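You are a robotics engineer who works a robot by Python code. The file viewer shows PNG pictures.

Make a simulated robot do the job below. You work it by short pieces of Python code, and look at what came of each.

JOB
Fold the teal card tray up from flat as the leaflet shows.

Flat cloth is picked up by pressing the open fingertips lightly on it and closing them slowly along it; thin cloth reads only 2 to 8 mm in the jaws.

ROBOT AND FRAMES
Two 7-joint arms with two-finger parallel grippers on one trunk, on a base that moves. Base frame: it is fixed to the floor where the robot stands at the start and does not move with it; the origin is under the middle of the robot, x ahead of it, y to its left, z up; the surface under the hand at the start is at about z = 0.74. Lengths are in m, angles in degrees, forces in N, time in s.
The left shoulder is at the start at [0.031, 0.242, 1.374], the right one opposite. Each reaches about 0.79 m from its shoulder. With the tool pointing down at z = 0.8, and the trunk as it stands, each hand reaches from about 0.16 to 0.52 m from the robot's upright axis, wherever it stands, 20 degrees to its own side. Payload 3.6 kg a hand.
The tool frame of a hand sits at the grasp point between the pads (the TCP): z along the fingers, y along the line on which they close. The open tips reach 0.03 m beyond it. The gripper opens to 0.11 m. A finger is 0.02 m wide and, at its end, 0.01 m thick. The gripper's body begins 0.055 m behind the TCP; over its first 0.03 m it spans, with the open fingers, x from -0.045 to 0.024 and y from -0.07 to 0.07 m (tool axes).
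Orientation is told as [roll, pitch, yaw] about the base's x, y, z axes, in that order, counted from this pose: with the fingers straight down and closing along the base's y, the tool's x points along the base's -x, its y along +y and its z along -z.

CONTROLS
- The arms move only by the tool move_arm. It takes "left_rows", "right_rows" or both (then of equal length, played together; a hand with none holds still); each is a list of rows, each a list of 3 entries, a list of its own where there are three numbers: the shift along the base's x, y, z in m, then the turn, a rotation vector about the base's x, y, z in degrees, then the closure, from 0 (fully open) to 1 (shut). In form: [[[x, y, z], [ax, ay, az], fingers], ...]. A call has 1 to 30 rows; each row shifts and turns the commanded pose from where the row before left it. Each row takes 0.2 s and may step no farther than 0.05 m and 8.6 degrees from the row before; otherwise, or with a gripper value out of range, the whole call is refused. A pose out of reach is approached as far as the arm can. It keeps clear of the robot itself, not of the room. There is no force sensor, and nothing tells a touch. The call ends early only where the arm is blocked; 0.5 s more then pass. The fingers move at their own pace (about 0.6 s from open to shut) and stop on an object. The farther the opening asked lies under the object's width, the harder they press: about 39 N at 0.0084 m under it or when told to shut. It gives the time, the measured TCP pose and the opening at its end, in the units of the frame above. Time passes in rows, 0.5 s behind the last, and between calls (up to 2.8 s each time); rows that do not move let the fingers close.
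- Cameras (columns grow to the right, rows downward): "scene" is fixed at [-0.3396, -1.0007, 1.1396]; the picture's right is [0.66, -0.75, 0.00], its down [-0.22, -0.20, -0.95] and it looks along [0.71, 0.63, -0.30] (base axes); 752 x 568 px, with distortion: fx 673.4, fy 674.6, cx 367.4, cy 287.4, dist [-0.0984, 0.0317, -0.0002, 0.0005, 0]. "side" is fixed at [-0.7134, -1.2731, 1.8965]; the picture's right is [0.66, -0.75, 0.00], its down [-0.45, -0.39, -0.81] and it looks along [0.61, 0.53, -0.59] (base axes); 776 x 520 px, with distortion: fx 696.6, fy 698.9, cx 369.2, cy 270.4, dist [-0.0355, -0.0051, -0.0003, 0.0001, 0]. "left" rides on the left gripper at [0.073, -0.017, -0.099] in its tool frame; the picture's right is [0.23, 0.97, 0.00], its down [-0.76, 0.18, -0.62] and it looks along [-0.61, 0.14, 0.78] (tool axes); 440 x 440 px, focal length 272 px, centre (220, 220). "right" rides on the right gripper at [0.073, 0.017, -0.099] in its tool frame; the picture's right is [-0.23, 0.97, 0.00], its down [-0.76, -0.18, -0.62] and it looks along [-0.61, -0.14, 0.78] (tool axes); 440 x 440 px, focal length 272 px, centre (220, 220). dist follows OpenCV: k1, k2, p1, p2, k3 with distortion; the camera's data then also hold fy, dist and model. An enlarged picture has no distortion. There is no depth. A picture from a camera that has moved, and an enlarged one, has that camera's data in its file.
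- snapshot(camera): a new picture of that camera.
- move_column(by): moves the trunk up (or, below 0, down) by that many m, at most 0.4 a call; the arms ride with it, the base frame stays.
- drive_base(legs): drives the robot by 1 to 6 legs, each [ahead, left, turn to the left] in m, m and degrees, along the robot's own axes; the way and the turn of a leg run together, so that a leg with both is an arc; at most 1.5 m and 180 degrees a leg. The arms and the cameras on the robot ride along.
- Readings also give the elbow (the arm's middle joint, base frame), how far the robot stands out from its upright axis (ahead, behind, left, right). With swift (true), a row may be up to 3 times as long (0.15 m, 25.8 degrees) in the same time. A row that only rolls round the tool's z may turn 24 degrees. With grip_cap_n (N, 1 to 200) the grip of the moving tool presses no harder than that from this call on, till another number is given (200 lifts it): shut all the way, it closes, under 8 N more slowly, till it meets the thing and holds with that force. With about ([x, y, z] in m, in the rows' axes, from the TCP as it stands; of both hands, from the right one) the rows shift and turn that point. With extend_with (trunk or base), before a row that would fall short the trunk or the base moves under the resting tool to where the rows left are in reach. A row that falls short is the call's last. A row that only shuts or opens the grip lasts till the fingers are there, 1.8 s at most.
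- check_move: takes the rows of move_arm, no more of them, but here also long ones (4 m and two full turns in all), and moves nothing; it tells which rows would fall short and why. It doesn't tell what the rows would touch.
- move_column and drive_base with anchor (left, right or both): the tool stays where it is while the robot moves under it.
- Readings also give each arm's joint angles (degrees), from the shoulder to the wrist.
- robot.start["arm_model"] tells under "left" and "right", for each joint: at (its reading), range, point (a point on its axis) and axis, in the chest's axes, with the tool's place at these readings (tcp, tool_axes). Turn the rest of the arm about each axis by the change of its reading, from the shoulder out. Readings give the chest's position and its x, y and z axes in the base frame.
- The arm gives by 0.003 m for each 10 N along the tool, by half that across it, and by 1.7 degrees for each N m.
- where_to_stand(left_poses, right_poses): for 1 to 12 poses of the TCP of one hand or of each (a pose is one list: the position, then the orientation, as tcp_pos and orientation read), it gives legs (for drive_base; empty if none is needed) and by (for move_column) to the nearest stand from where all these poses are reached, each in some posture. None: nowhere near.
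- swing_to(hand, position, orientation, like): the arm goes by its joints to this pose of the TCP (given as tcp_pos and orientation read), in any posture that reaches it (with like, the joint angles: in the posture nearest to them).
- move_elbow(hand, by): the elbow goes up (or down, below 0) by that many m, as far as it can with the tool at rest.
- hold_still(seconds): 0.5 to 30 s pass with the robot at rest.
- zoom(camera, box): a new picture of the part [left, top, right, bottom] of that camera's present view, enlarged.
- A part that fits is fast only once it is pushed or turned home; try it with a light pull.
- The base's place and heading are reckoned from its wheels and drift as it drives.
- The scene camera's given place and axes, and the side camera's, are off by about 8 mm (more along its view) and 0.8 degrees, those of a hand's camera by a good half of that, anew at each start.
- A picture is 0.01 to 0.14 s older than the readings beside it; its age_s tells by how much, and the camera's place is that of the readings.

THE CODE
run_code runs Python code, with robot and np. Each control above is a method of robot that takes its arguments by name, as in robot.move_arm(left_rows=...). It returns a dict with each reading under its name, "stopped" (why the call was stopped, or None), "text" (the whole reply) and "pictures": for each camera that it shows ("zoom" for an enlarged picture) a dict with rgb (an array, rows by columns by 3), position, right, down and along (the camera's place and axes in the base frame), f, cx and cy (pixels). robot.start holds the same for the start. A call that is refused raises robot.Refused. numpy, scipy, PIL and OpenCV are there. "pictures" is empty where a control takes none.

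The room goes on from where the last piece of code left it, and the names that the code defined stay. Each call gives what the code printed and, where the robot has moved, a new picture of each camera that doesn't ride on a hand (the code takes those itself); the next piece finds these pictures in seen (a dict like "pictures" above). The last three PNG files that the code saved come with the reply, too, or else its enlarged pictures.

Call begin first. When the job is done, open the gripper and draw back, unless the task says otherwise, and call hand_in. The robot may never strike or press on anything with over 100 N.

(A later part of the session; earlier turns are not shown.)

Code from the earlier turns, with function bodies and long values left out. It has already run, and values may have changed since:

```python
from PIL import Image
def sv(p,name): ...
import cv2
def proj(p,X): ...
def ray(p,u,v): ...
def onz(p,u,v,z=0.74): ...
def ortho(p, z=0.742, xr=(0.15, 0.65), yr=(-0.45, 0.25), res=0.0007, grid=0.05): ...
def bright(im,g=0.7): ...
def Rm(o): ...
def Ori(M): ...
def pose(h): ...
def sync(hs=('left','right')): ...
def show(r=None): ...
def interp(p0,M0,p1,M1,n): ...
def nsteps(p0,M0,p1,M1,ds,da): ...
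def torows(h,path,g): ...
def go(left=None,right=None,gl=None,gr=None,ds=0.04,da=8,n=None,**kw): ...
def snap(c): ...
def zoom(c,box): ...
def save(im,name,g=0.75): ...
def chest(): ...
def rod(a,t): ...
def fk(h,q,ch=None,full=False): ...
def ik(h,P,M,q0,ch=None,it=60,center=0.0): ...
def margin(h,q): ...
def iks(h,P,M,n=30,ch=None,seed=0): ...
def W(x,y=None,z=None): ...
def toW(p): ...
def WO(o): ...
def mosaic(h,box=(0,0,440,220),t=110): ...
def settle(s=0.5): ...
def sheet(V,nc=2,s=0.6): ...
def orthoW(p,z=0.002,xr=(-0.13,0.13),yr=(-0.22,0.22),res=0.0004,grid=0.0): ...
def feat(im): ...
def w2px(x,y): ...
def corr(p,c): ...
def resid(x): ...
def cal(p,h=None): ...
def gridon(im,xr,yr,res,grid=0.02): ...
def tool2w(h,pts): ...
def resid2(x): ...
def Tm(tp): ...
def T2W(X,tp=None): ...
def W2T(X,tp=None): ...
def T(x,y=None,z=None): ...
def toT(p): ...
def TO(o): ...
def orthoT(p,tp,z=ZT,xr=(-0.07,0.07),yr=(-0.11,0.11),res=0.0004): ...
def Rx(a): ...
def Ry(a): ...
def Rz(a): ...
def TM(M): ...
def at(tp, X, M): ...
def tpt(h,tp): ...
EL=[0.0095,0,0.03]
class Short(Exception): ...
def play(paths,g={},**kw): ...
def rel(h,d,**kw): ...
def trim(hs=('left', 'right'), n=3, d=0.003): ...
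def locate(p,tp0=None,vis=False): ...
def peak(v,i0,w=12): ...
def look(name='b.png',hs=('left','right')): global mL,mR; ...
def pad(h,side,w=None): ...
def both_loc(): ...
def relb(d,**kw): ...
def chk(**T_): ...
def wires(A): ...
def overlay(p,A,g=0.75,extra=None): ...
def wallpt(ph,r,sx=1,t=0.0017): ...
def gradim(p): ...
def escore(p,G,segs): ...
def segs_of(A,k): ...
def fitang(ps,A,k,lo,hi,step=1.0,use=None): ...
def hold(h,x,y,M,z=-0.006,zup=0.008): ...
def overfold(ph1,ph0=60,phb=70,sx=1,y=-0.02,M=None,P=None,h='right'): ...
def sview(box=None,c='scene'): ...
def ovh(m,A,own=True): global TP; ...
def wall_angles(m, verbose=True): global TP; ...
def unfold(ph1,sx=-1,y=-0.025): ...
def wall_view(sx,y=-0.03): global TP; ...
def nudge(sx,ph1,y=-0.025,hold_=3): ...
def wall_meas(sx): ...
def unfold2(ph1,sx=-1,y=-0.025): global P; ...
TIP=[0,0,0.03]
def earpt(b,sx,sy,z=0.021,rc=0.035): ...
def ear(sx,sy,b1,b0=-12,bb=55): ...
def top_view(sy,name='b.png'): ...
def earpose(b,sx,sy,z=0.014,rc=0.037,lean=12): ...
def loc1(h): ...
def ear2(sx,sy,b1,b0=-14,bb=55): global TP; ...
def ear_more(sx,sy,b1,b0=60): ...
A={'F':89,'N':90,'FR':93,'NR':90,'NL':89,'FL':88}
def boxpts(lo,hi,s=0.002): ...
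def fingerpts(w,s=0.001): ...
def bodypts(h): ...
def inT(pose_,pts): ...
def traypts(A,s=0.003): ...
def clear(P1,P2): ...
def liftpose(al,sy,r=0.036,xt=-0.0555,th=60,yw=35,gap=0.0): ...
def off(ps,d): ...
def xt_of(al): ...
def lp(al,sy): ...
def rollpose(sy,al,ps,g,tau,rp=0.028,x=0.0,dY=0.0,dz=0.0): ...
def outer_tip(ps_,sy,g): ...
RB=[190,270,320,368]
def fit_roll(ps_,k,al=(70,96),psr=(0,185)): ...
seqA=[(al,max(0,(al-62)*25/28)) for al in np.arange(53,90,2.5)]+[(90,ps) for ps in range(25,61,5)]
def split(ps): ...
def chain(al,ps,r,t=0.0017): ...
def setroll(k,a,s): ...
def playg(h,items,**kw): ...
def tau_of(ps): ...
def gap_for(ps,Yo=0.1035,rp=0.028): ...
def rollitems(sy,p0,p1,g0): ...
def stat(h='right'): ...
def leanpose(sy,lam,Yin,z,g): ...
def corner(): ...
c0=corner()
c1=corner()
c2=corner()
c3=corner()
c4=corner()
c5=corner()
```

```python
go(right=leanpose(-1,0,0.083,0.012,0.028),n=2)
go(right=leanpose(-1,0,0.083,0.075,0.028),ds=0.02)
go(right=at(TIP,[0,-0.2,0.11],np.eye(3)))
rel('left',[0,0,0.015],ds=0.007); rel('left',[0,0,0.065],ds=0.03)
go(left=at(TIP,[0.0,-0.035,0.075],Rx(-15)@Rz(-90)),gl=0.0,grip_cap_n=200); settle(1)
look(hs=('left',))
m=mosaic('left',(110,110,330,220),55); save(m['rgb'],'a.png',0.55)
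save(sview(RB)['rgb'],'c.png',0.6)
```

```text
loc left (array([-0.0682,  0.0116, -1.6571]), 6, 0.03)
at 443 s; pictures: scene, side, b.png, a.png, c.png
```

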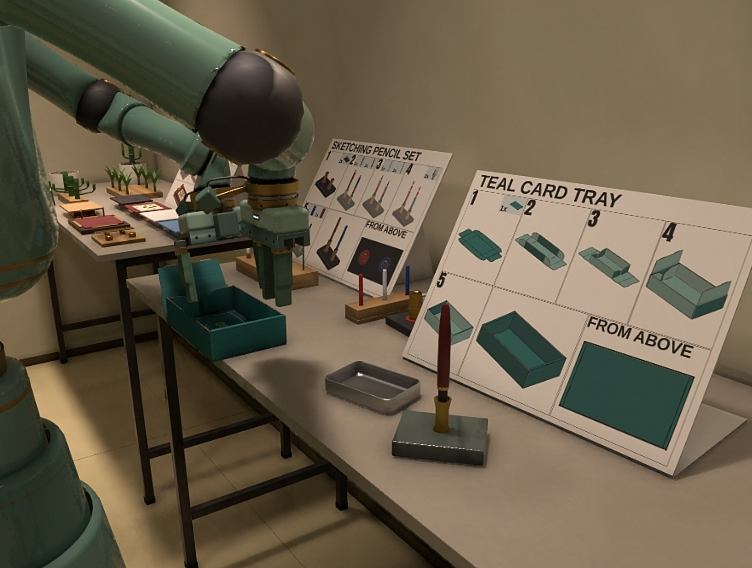

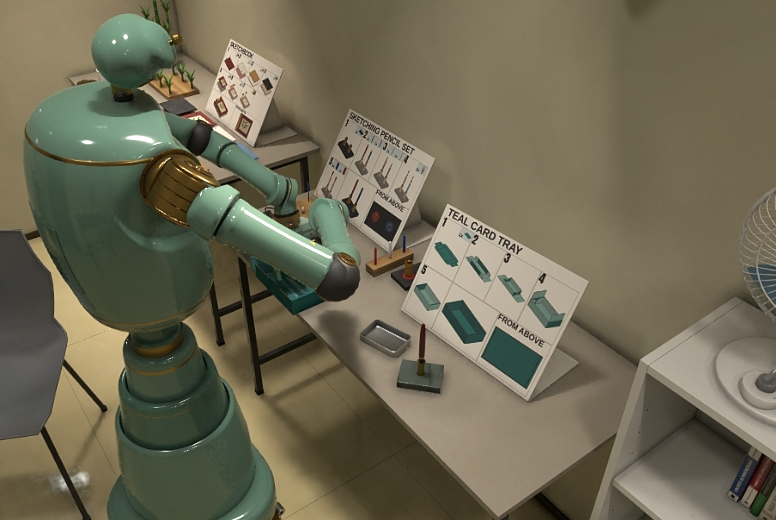

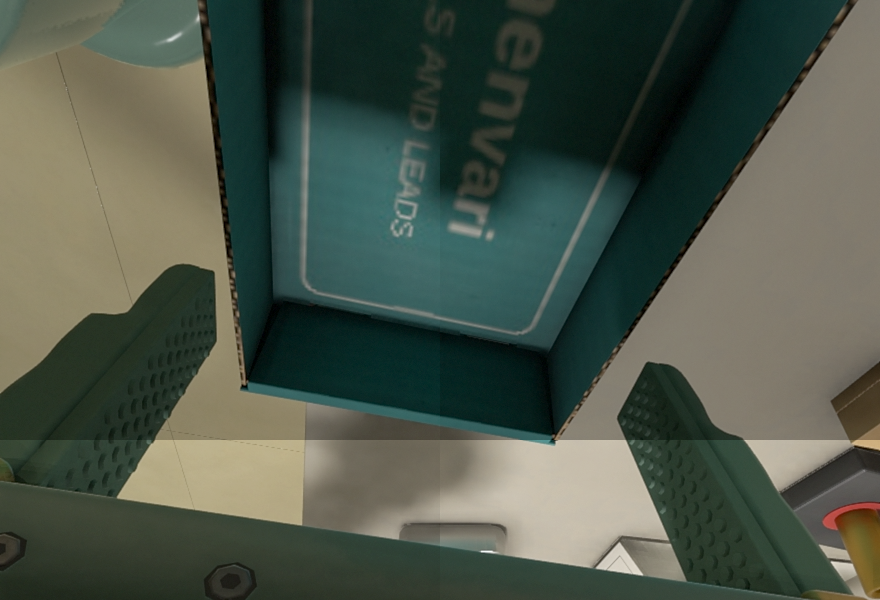

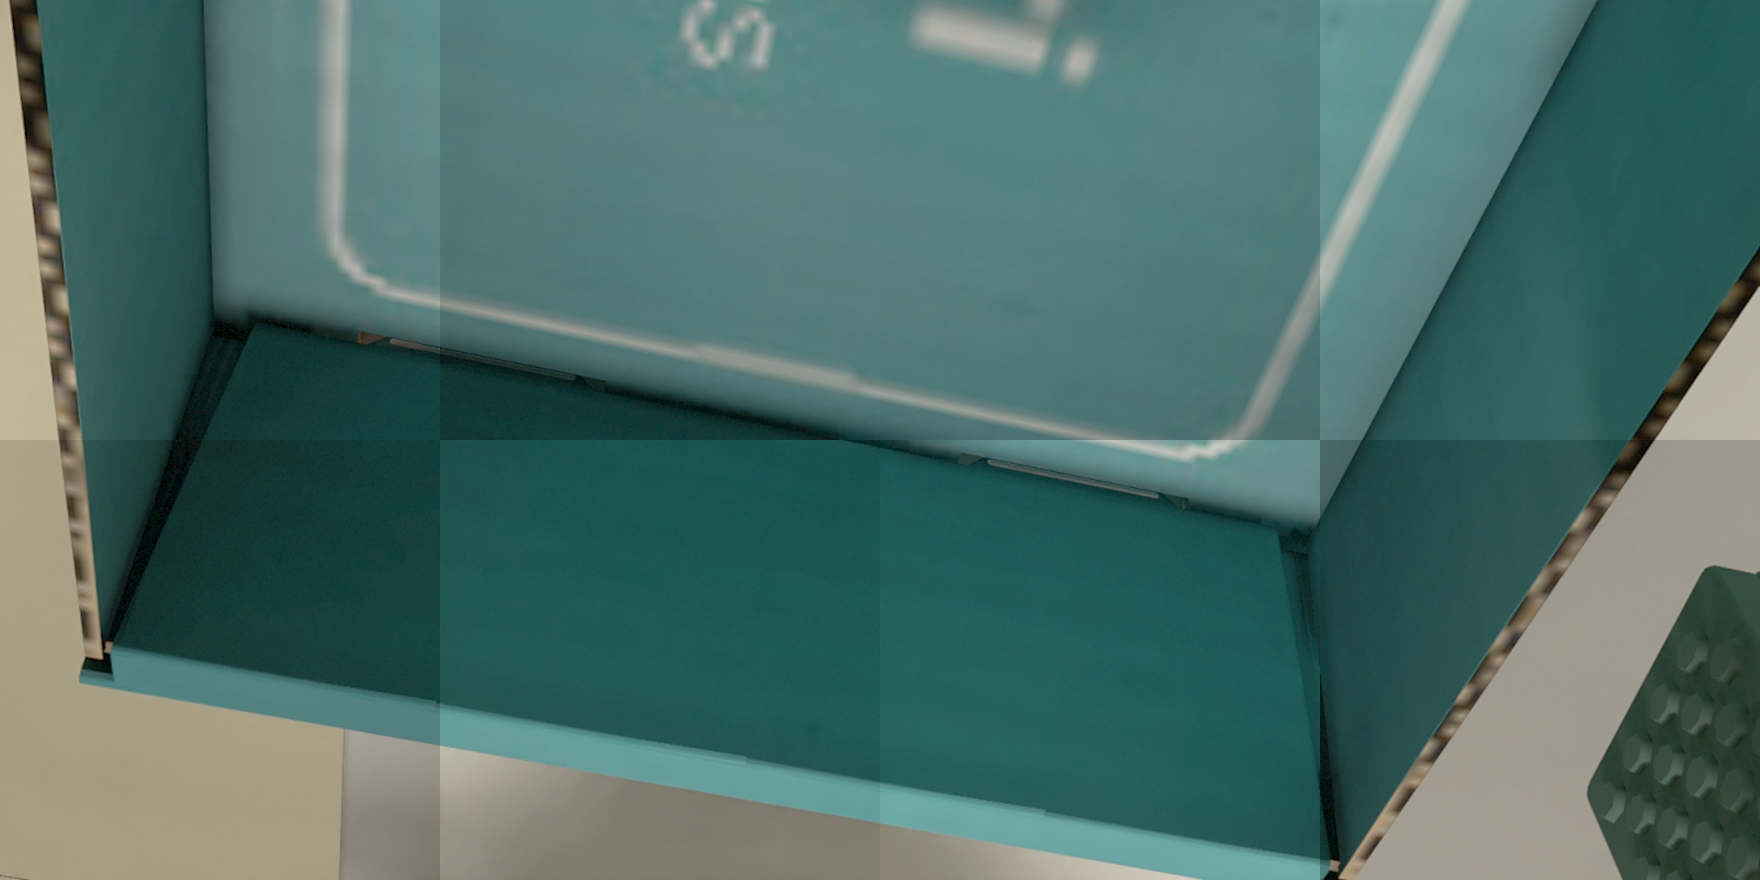

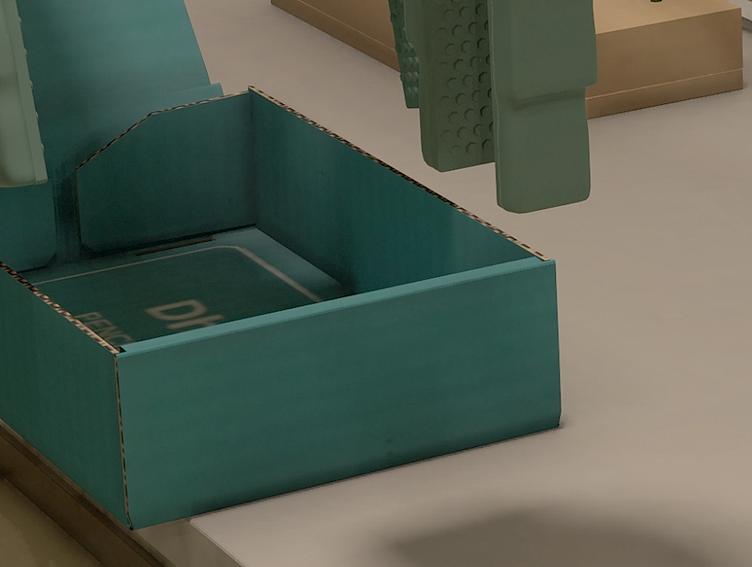

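```python
TP=np.array([-0.0677,0.0132,-1.6])
go(left=at(TIP,[0.0,0.05,0.135],Rx(-10)@Rz(-60)))
go(left=off(rollpose(1,50,0,.05,12),[0,0.005,0.06]),gl=1-0.05/0.11)
MRw=Rx(18)@Rz(90)
go(right=at(EL,[0.004,-0.04,0.08],MRw),gr=1-0.045/0.11,grip_cap_n=200)
trim(n=2)
print(clear(inT(at(EL,[0.004,-0.035,0.0017],MRw),bodypts('right')),np.vstack(list(traypts(dict(A,R=90,Rr=90,Ri=90)).values()))))
go(right=at(EL,[0.004,-0.035,0.03],MRw),ds=0.025); hold('right',0.004,-0.035,MRw,z=-0.0055)
go(left=rollpose(1,50,0,.05,12),ds=0.02); show(); look()
setroll('R',88,182); a=sview(); Image.fromarray(overlay(a,A)).save('a.png')
```

```text
trim left [ 0.2 -0.5 -1. ] [0.9 0.5 0.4] [ 0.16 -0.17 -0.25]
trim right [-0.4 -0.1 -1. ] [0.8 0.5 0.5] [ 0.1  -0.02 -0.45]
0.03
left [0.3191 0.0525 0.8311] [-11.9  -0.1 -13.9] w 0.0497 J [57.8, 48.5, -89.4, 99.8, 86.7, -69.1, 71.3] elb [0.22 0.33 1.14]
right [ 0.2667 -0.1751  0.7742] [ -0.1 -18.2  76.2] w 0.0453 J [45.3, 19.0, -80.1, 80.1, 73.4, -69.7, -10.4] elb [ 0.07 -0.43  1.05]
t 455.5 stopped None chest [-0.0845, -0.0706, 1.2754]
loc left (array([-0.0666,  0.016 , -1.6486]), 3, 0.07)
loc right (array([-0.0666,  0.0144, -1.2267]), 10, 0.15)
at 455 s; pictures: scene, side, b.png, a.png
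```

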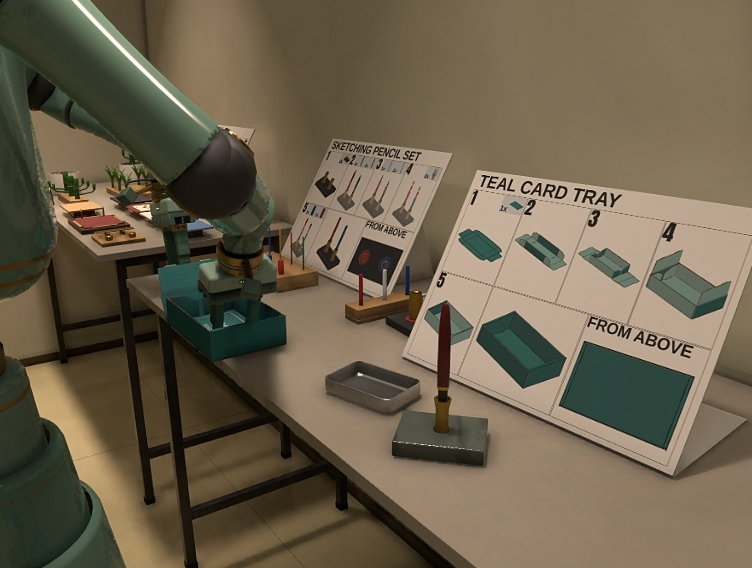

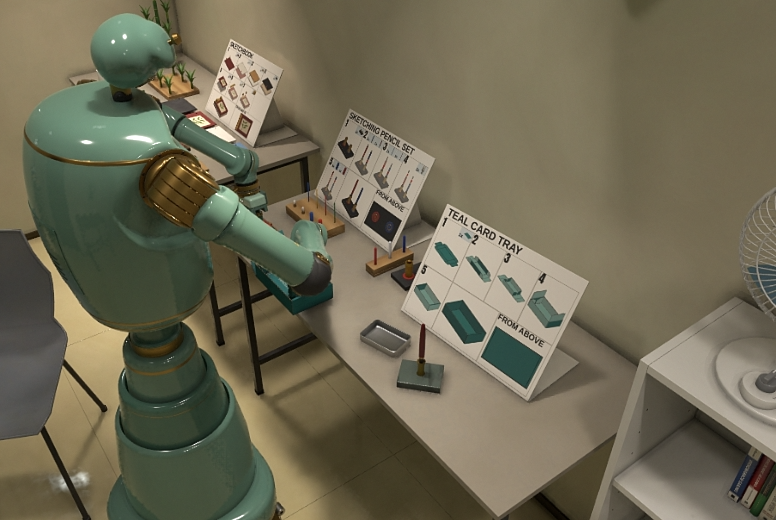

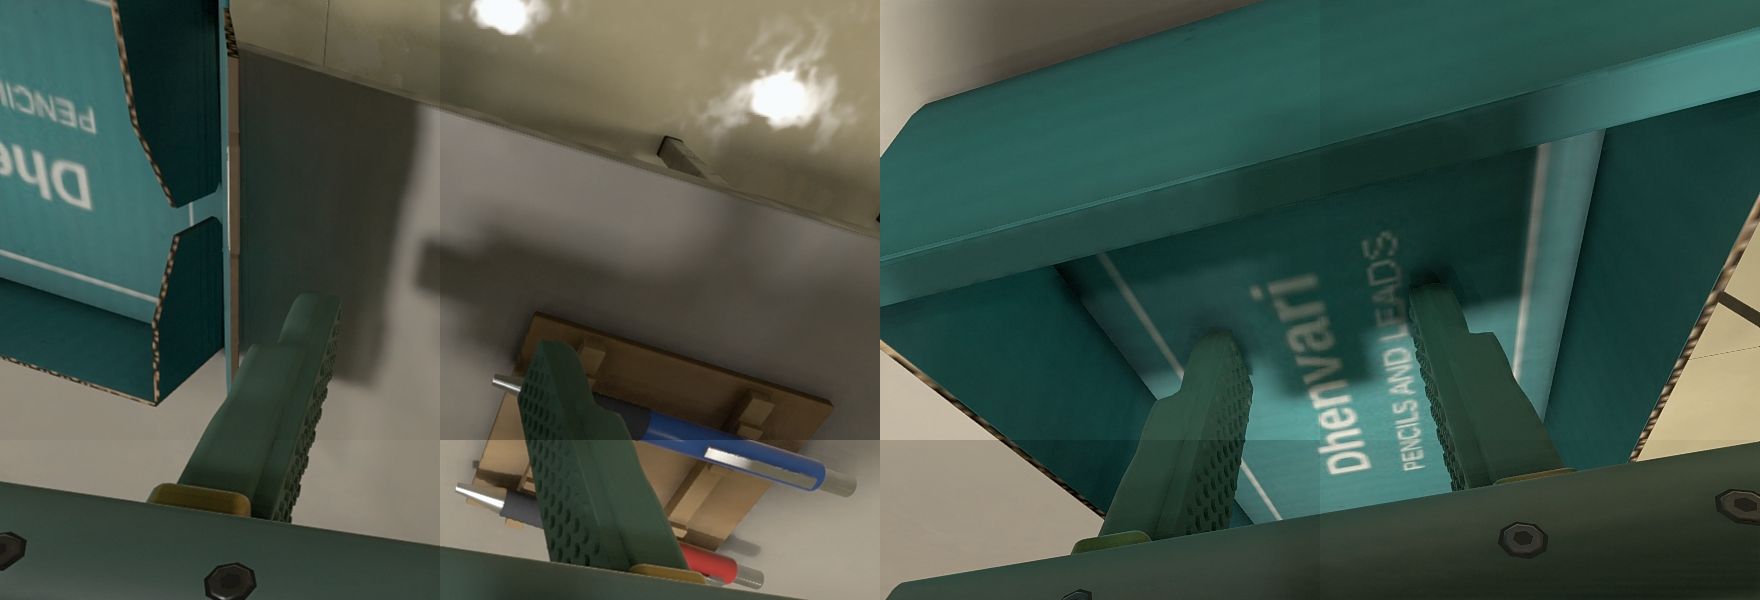

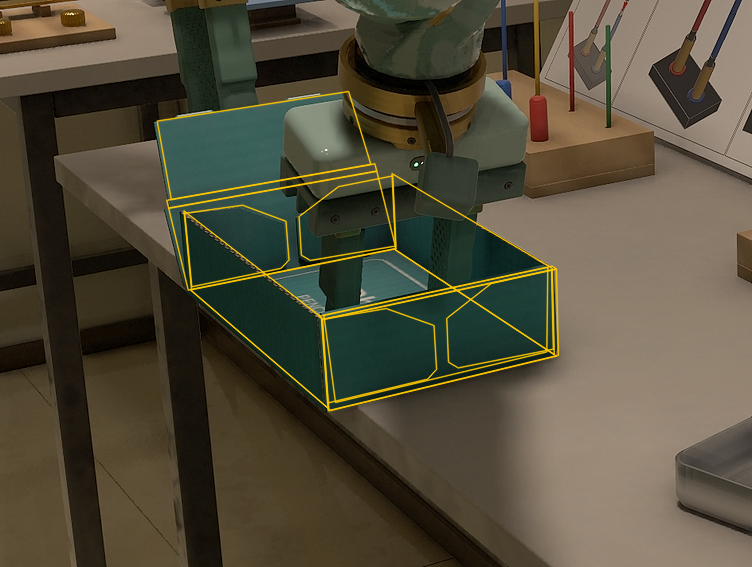

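```python
TP=np.array([-0.0672,0.0143,-1.5])
play({'left':[rollpose(1,al,ps,.05,12,dz=0.0005) for al,ps in seqA]}); stat('left')
z1=mosaic('left',(0,0,440,220),220)
play({'left':[rollpose(1,90,ps,.05,12,dz=0.0) for ps in range(65,103,5)]+[rollpose(1,90,102,.05,12)]}); stat('left')
z2=mosaic('left',(0,0,440,220),220); print(locate(cal(z2))); save(np.vstack([z1['rgb'],z2['rgb']]),'a.png',0.6)
LB=[140,255,270,353]; save(sview(LB)['rgb'],'c.png',0.6)
```

```text
w 0.0497 dev [-1.7 -0.5  0.3] tip [-0.0017  0.0983  0.0649] [-11.9, -0.1, -14.0]
w 0.0502 dev [-1.2 -0.5  1.2] tip [-0.001   0.0922  0.0406] [-12.0, -0.2, -13.9]
(array([-0.0675,  0.0166, -1.4239]), 6, 0.09)
at 463 s; pictures: scene, side, a.png, c.png
```

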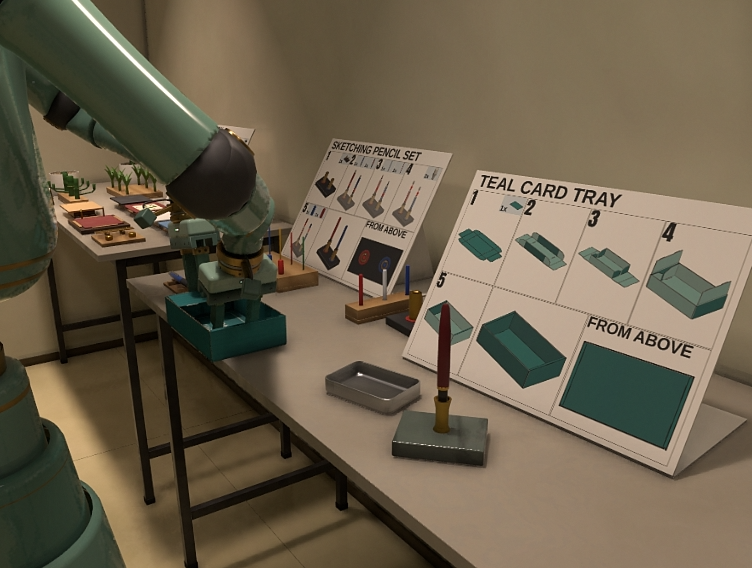

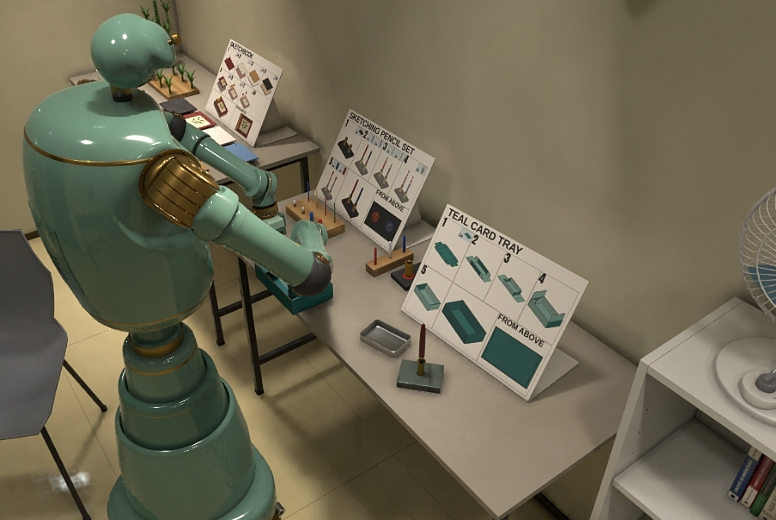

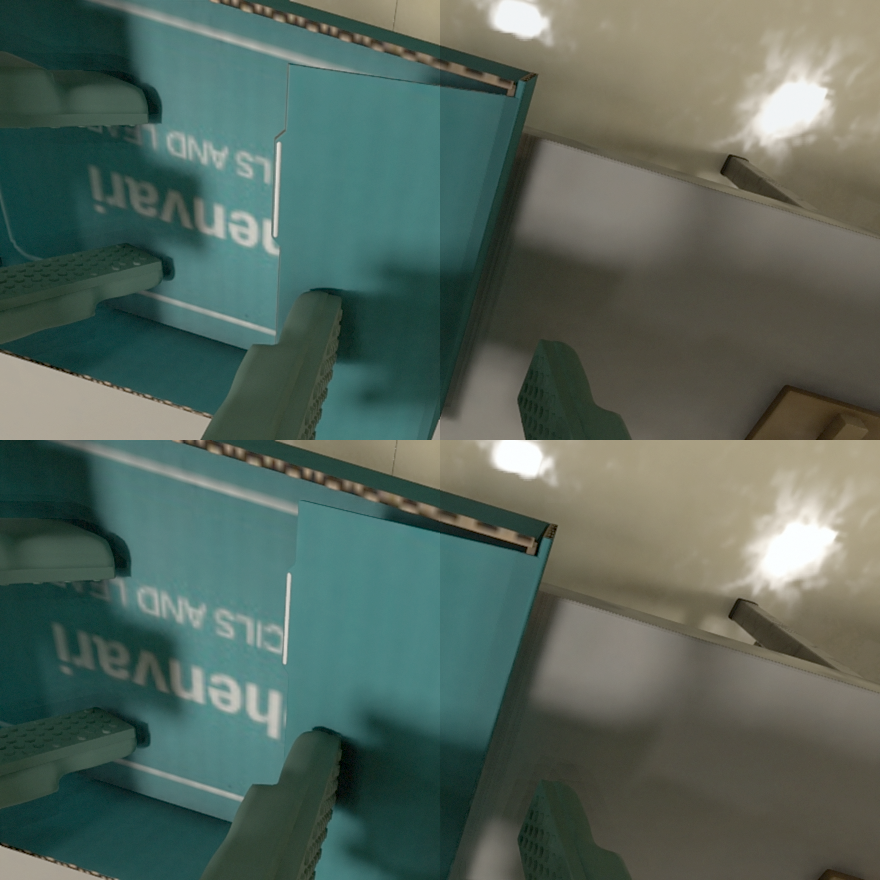

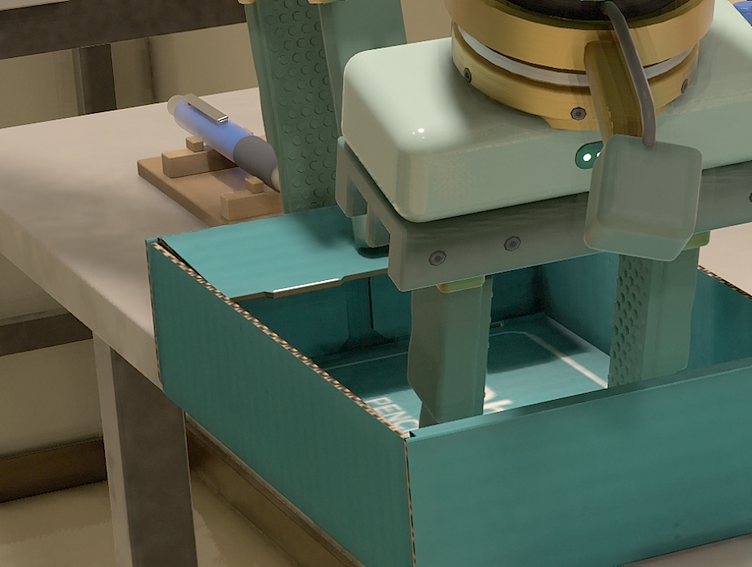

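```python
TP=np.array([-0.0672,0.0162,-1.45])
def rollitems(sy,p0,p1,g0,dz=0.0):
    items=[]; g=g0
    for ps in np.arange(p0,p1+0.1,2.5):
        gn=gap_for(ps)
        if g-gn>=0.0032: g=gn
        items.append((rollpose(sy,90,ps,g,tau_of(ps),dz=dz),g))
    return items
g1=gap_for(102)
playg('left',[(rollpose(1,90,102,g,12),g) for g in np.linspace(0.05,g1,4)[1:]])
it=rollitems(1,104,154,g1); r=playg('left',it); stat('left'); print(it[-1][1])
z1=mosaic('left',(0,0,440,220),220); print(locate(cal(z1))); save(z1['rgb'],'a.png',0.6); save(sview(LB)['rgb'],'c.png',0.6)
```

```text
w 0.0248 dev [-0.2 -0.5  1.5] tip [-0.0002  0.0937  0.0254] [-2.1, 0.1, -13.9]
0.024432855300067908
(array([-0.0667,  0.0171, -1.4988]), 7, 0.09)
at 469 s; pictures: scene, side, a.png, c.png
```

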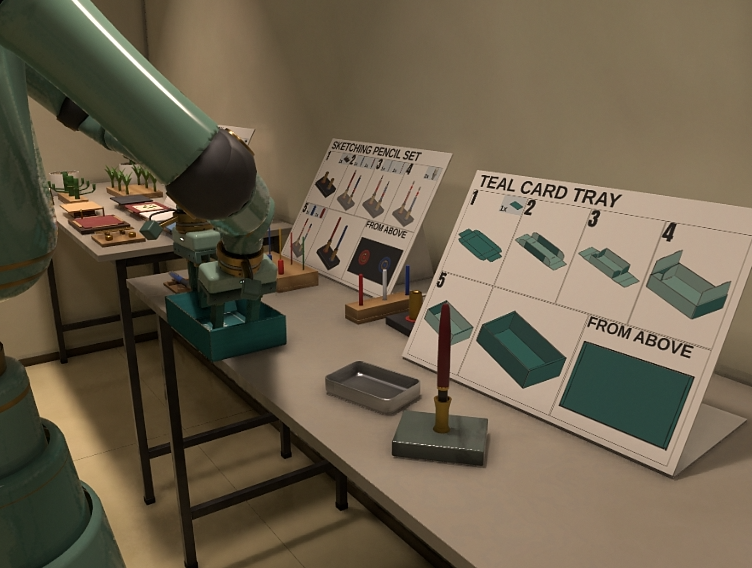

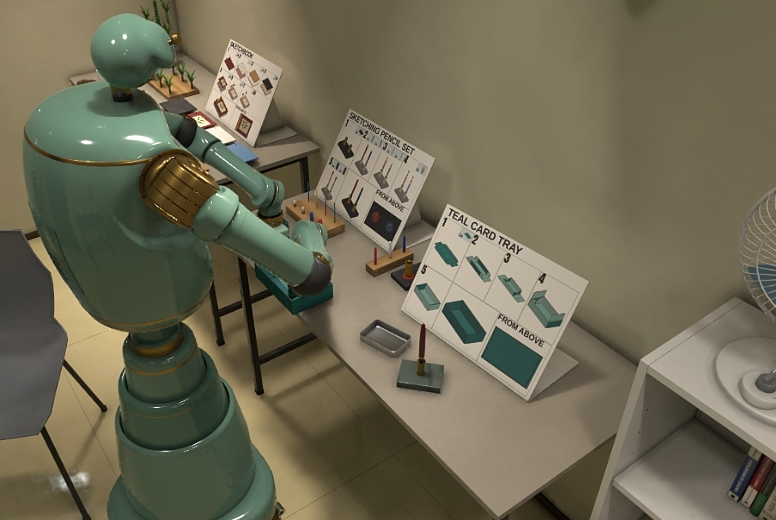

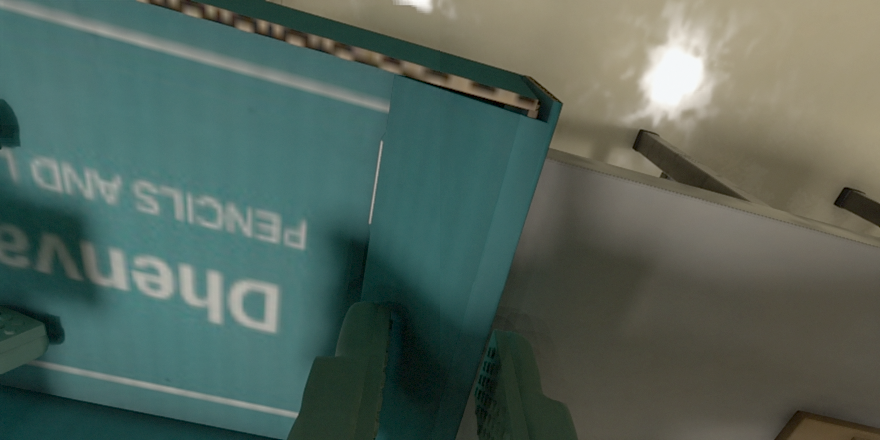

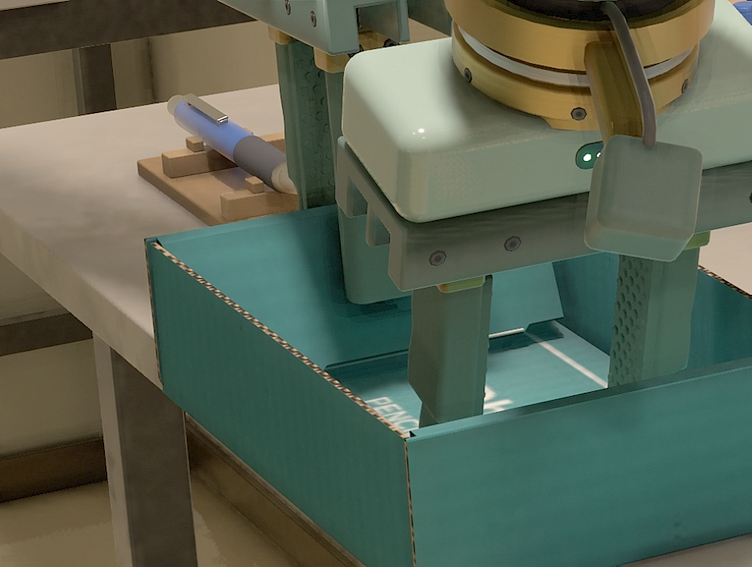

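```python
def cornerL():
    return np.hstack([cv2.resize(zoom('scene',[160,288,194,314])['rgb'],(440,330)),cv2.resize(zoom('scene',[190,300,245,341])['rgb'],(440,330)),zoom('left',[185,20,295,130])['rgb'][:330]])
g=0.0244
r=playg('left',[(leanpose(1,lam,0.0815,z,g),g) for lam,z in ((0,0.022),(2,0.019),(4,0.016),(5.5,0.013),(6,0.012))]); stat('left')
c0=cornerL()
r=playg('left',[(leanpose(1,6,0.1058-g,z,g),g) for g,z in ((0.021,0.011),(0.021,0.011),(0.0175,0.0115),(0.0175,0.012))],grip_cap_n=20); stat('left')
c1=cornerL()
r=playg('left',[(leanpose(1,6.5,Y,z,g),gg) for Y,z,g,gg in ((0.0915,0.013,0.014,0.014),(0.0925,0.0135,0.013,0.0105),(0.0935,0.014,0.012,0.0))+((0.094,0.014,0.0115,0.0),)*5],grip_cap_n=20); stat('left')
c2=cornerL(); save(np.vstack([c0,c1,c2]),'a.png',0.6)
```

```text
w 0.0248 dev [-0.8  0.   0.8] tip [-0.0009  0.0935  0.014 ] [5.7, 0.0, -13.8]
w 0.0187 dev [-1.  -2.4  1.2] tip [-0.001   0.0941  0.0141] [5.1, 0.0, -13.9]
w 0.0077 dev [-1.2  1.4  0.1] tip [-0.0011  0.1005  0.0147] [5.3, -0.2, -14.0]
at 473 s; pictures: scene, side, a.png
```

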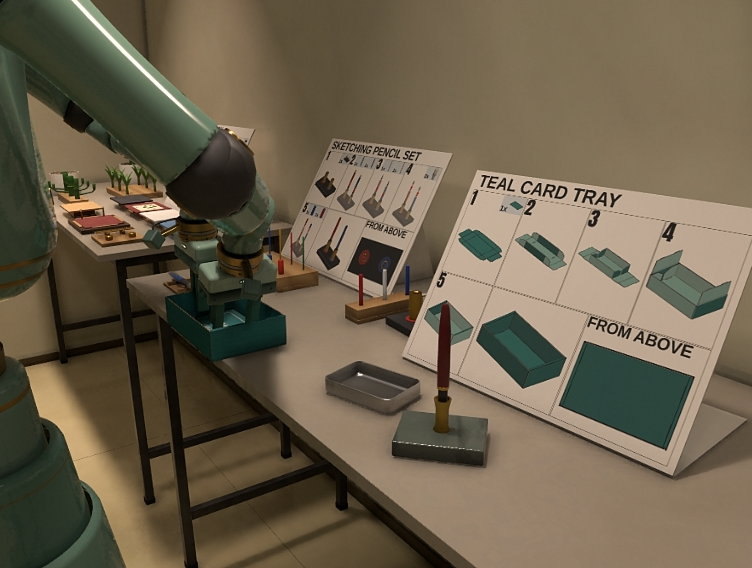

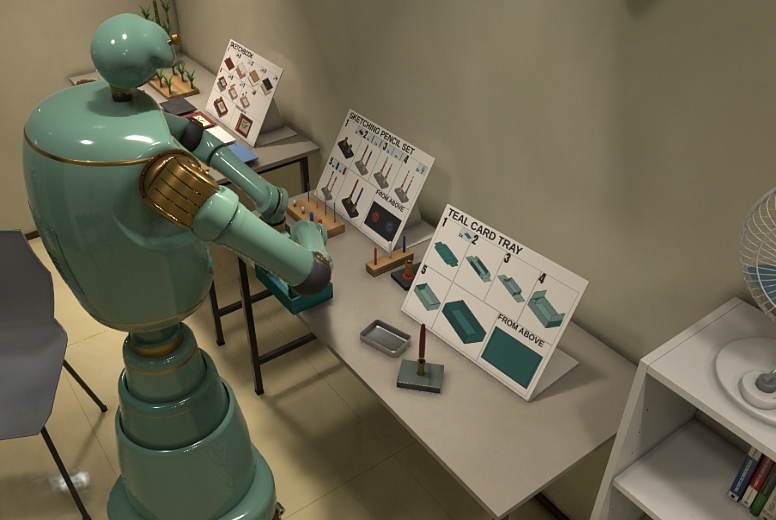

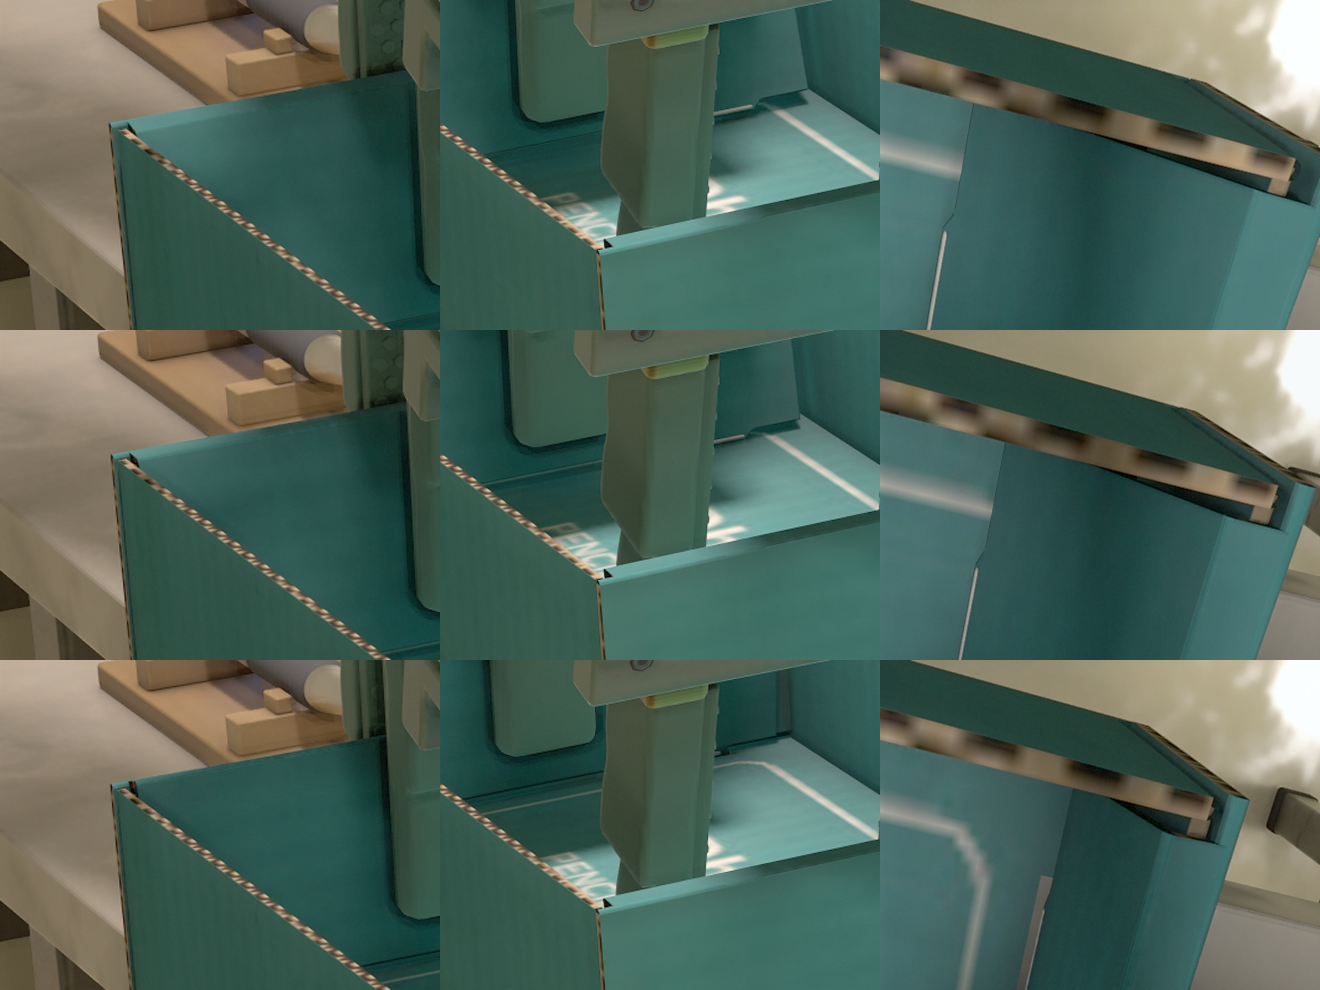

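```python
t=loc1('left'); print(t, loc1('right'))
TP=np.array([-0.0672,0.0176,-1.45])
r=playg('left',[(leanpose(1,7,0.0955,z,0.0105),0.0) for z in (0.012,0.010,0.008,0.006,0.005,0.005,0.005,0.005,0.005,0.005)],grip_cap_n=12); stat('left')
c3=cornerL()
r=playg('left',[(leanpose(1,7,0.0962,0.007,0.0105),0.0)]+[(leanpose(1,7,0.0965,0.007,0.0115),0.0115)]*4+[(leanpose(1,7,0.0965,0.005,0.0115),0.0115)]*2); stat('left')
c4=cornerL()
r=playg('left',[(leanpose(1,7,Y,0.006,g),g) for Y,g in ((0.0945,0.015),(0.092,0.0185),(0.089,0.022),(0.084,0.028),(0.084,0.028))]); stat('left'); settle(1.5)
c5=cornerL(); save(np.vstack([c3,c4,c5]),'a.png',0.6); look()
```

```text
(array([-0.0673,  0.0182, -1.7181]), 6, 0.09) (array([-0.0664,  0.015 , -1.1684]), 8, 0.14)
w 0.0077 dev [-1.2 -0.7  9. ] tip [-0.001   0.0991  0.0145] [5.3, -0.2, -14.1]
w 0.0125 dev [-0.6 -0.3  1.3] tip [-0.0006  0.1016  0.007 ] [6.5, 0.0, -14.1]
w 0.0284 dev [ 0.2 -0.1 -0.6] tip [0.0002 0.0977 0.0071] [6.8, 0.0, -14.0]
loc left (array([-0.0685,  0.0172, -1.4525]), 4, 0.2)
loc right (array([-0.065 ,  0.0139, -1.2785]), 10, 0.18)
at 480 s; pictures: scene, side, a.png, b.png
```

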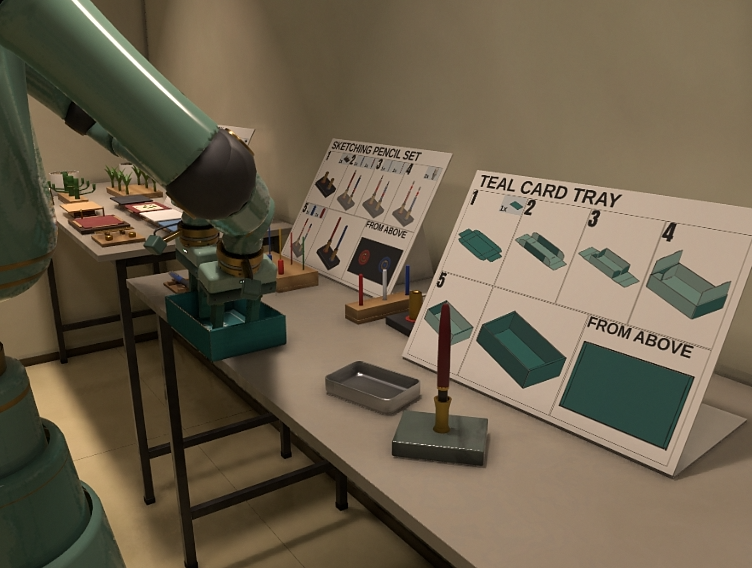

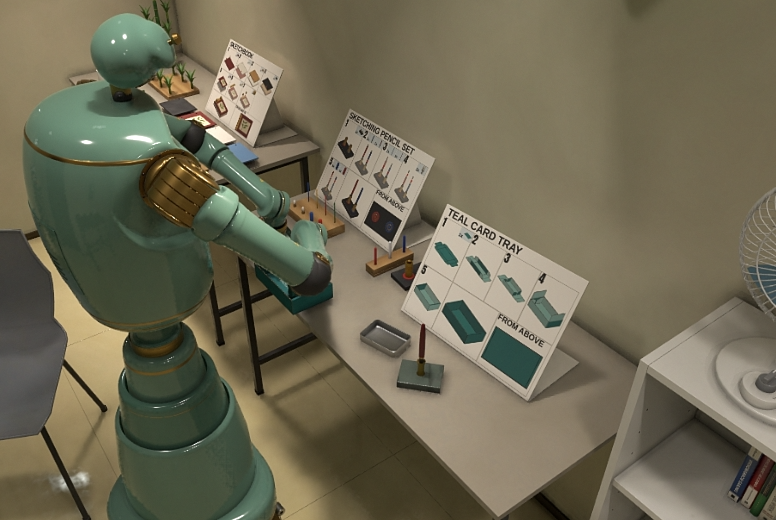

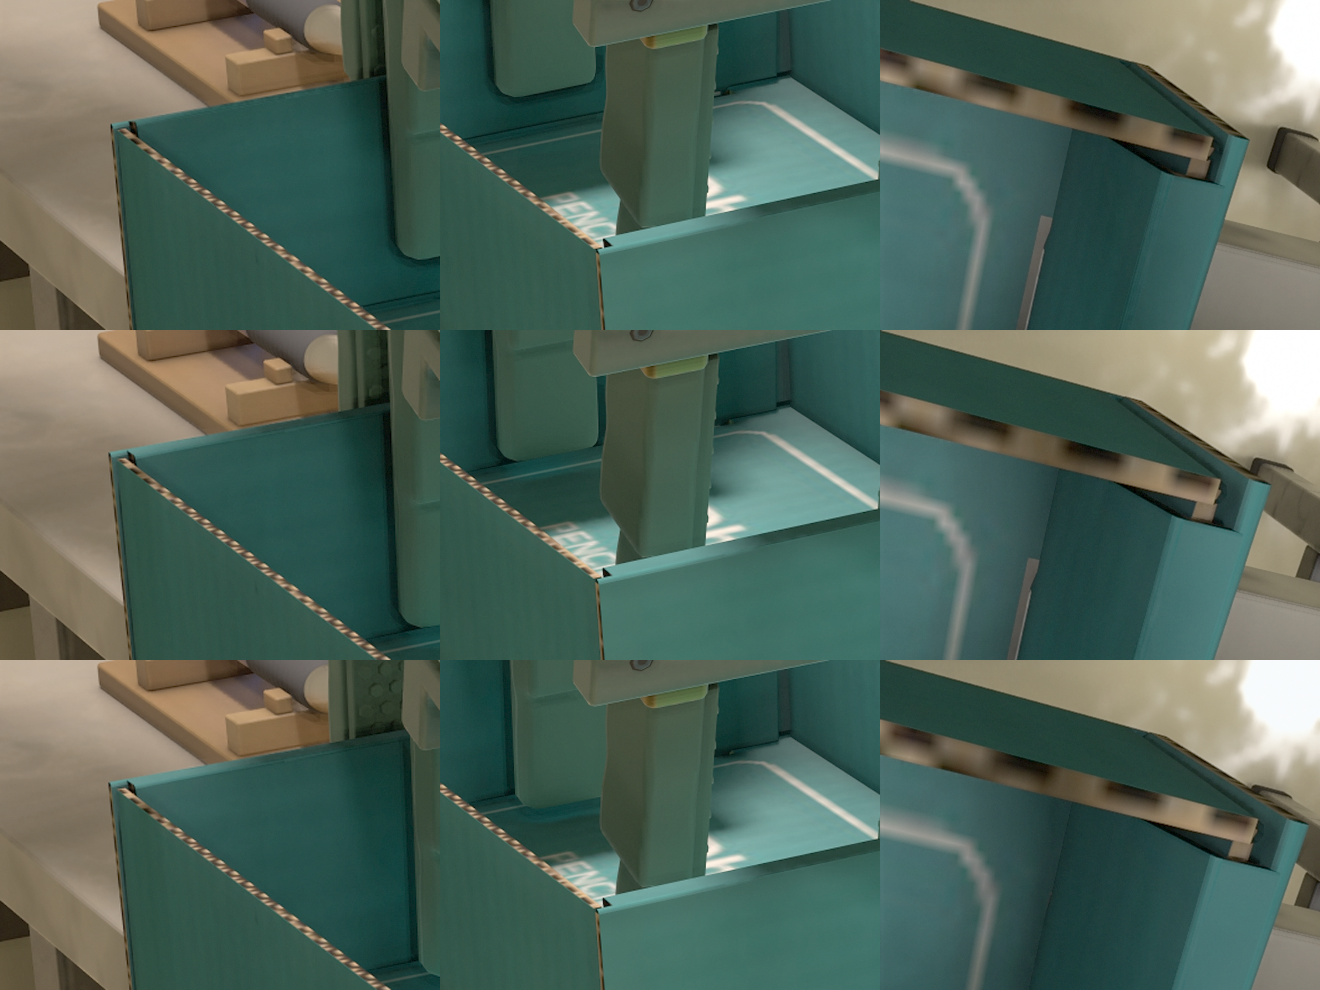

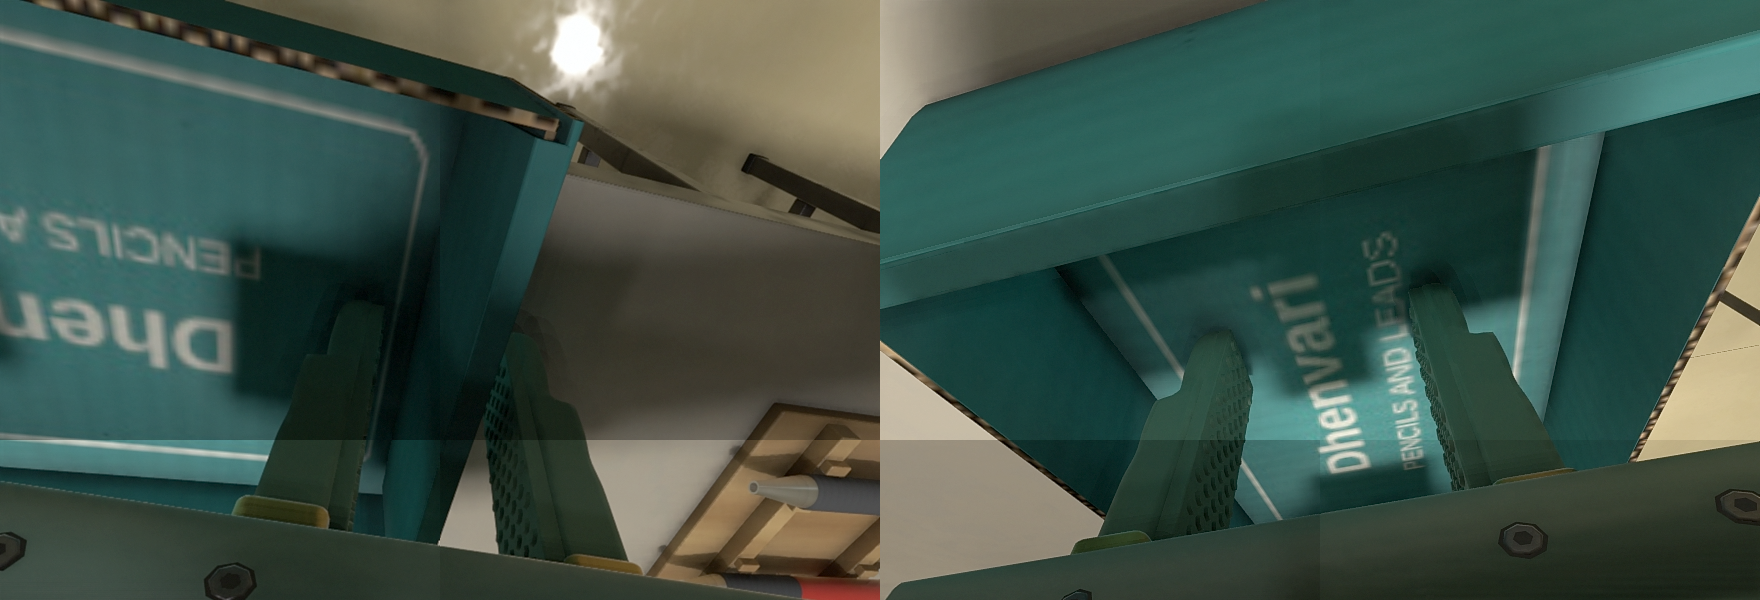

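```python
go(left=leanpose(1,0,0.083,0.012,0.028),n=2)
go(left=leanpose(1,0,0.083,0.075,0.028),ds=0.02)
go(left=at(TIP,[0,0.21,0.11],np.eye(3)))
rel('right',[0,0,0.015],ds=0.007); rel('right',[0,0,0.065],ds=0.03)
go(right=at(TIP,[0.0,0.035,0.075],Rx(15)@Rz(90)),gr=0.0,grip_cap_n=200); settle(1)
look(hs=('right',))
m=mosaic('right',(110,110,330,220),55); save(m['rgb'],'a.png',0.55)
save(sview([150,270,300,380])['rgb'],'c.png',0.6)
```

```text
loc right (array([-0.0644,  0.0155, -1.253 ]), 6, 0.14)
at 487 s; pictures: scene, side, b.png, a.png, c.png
```

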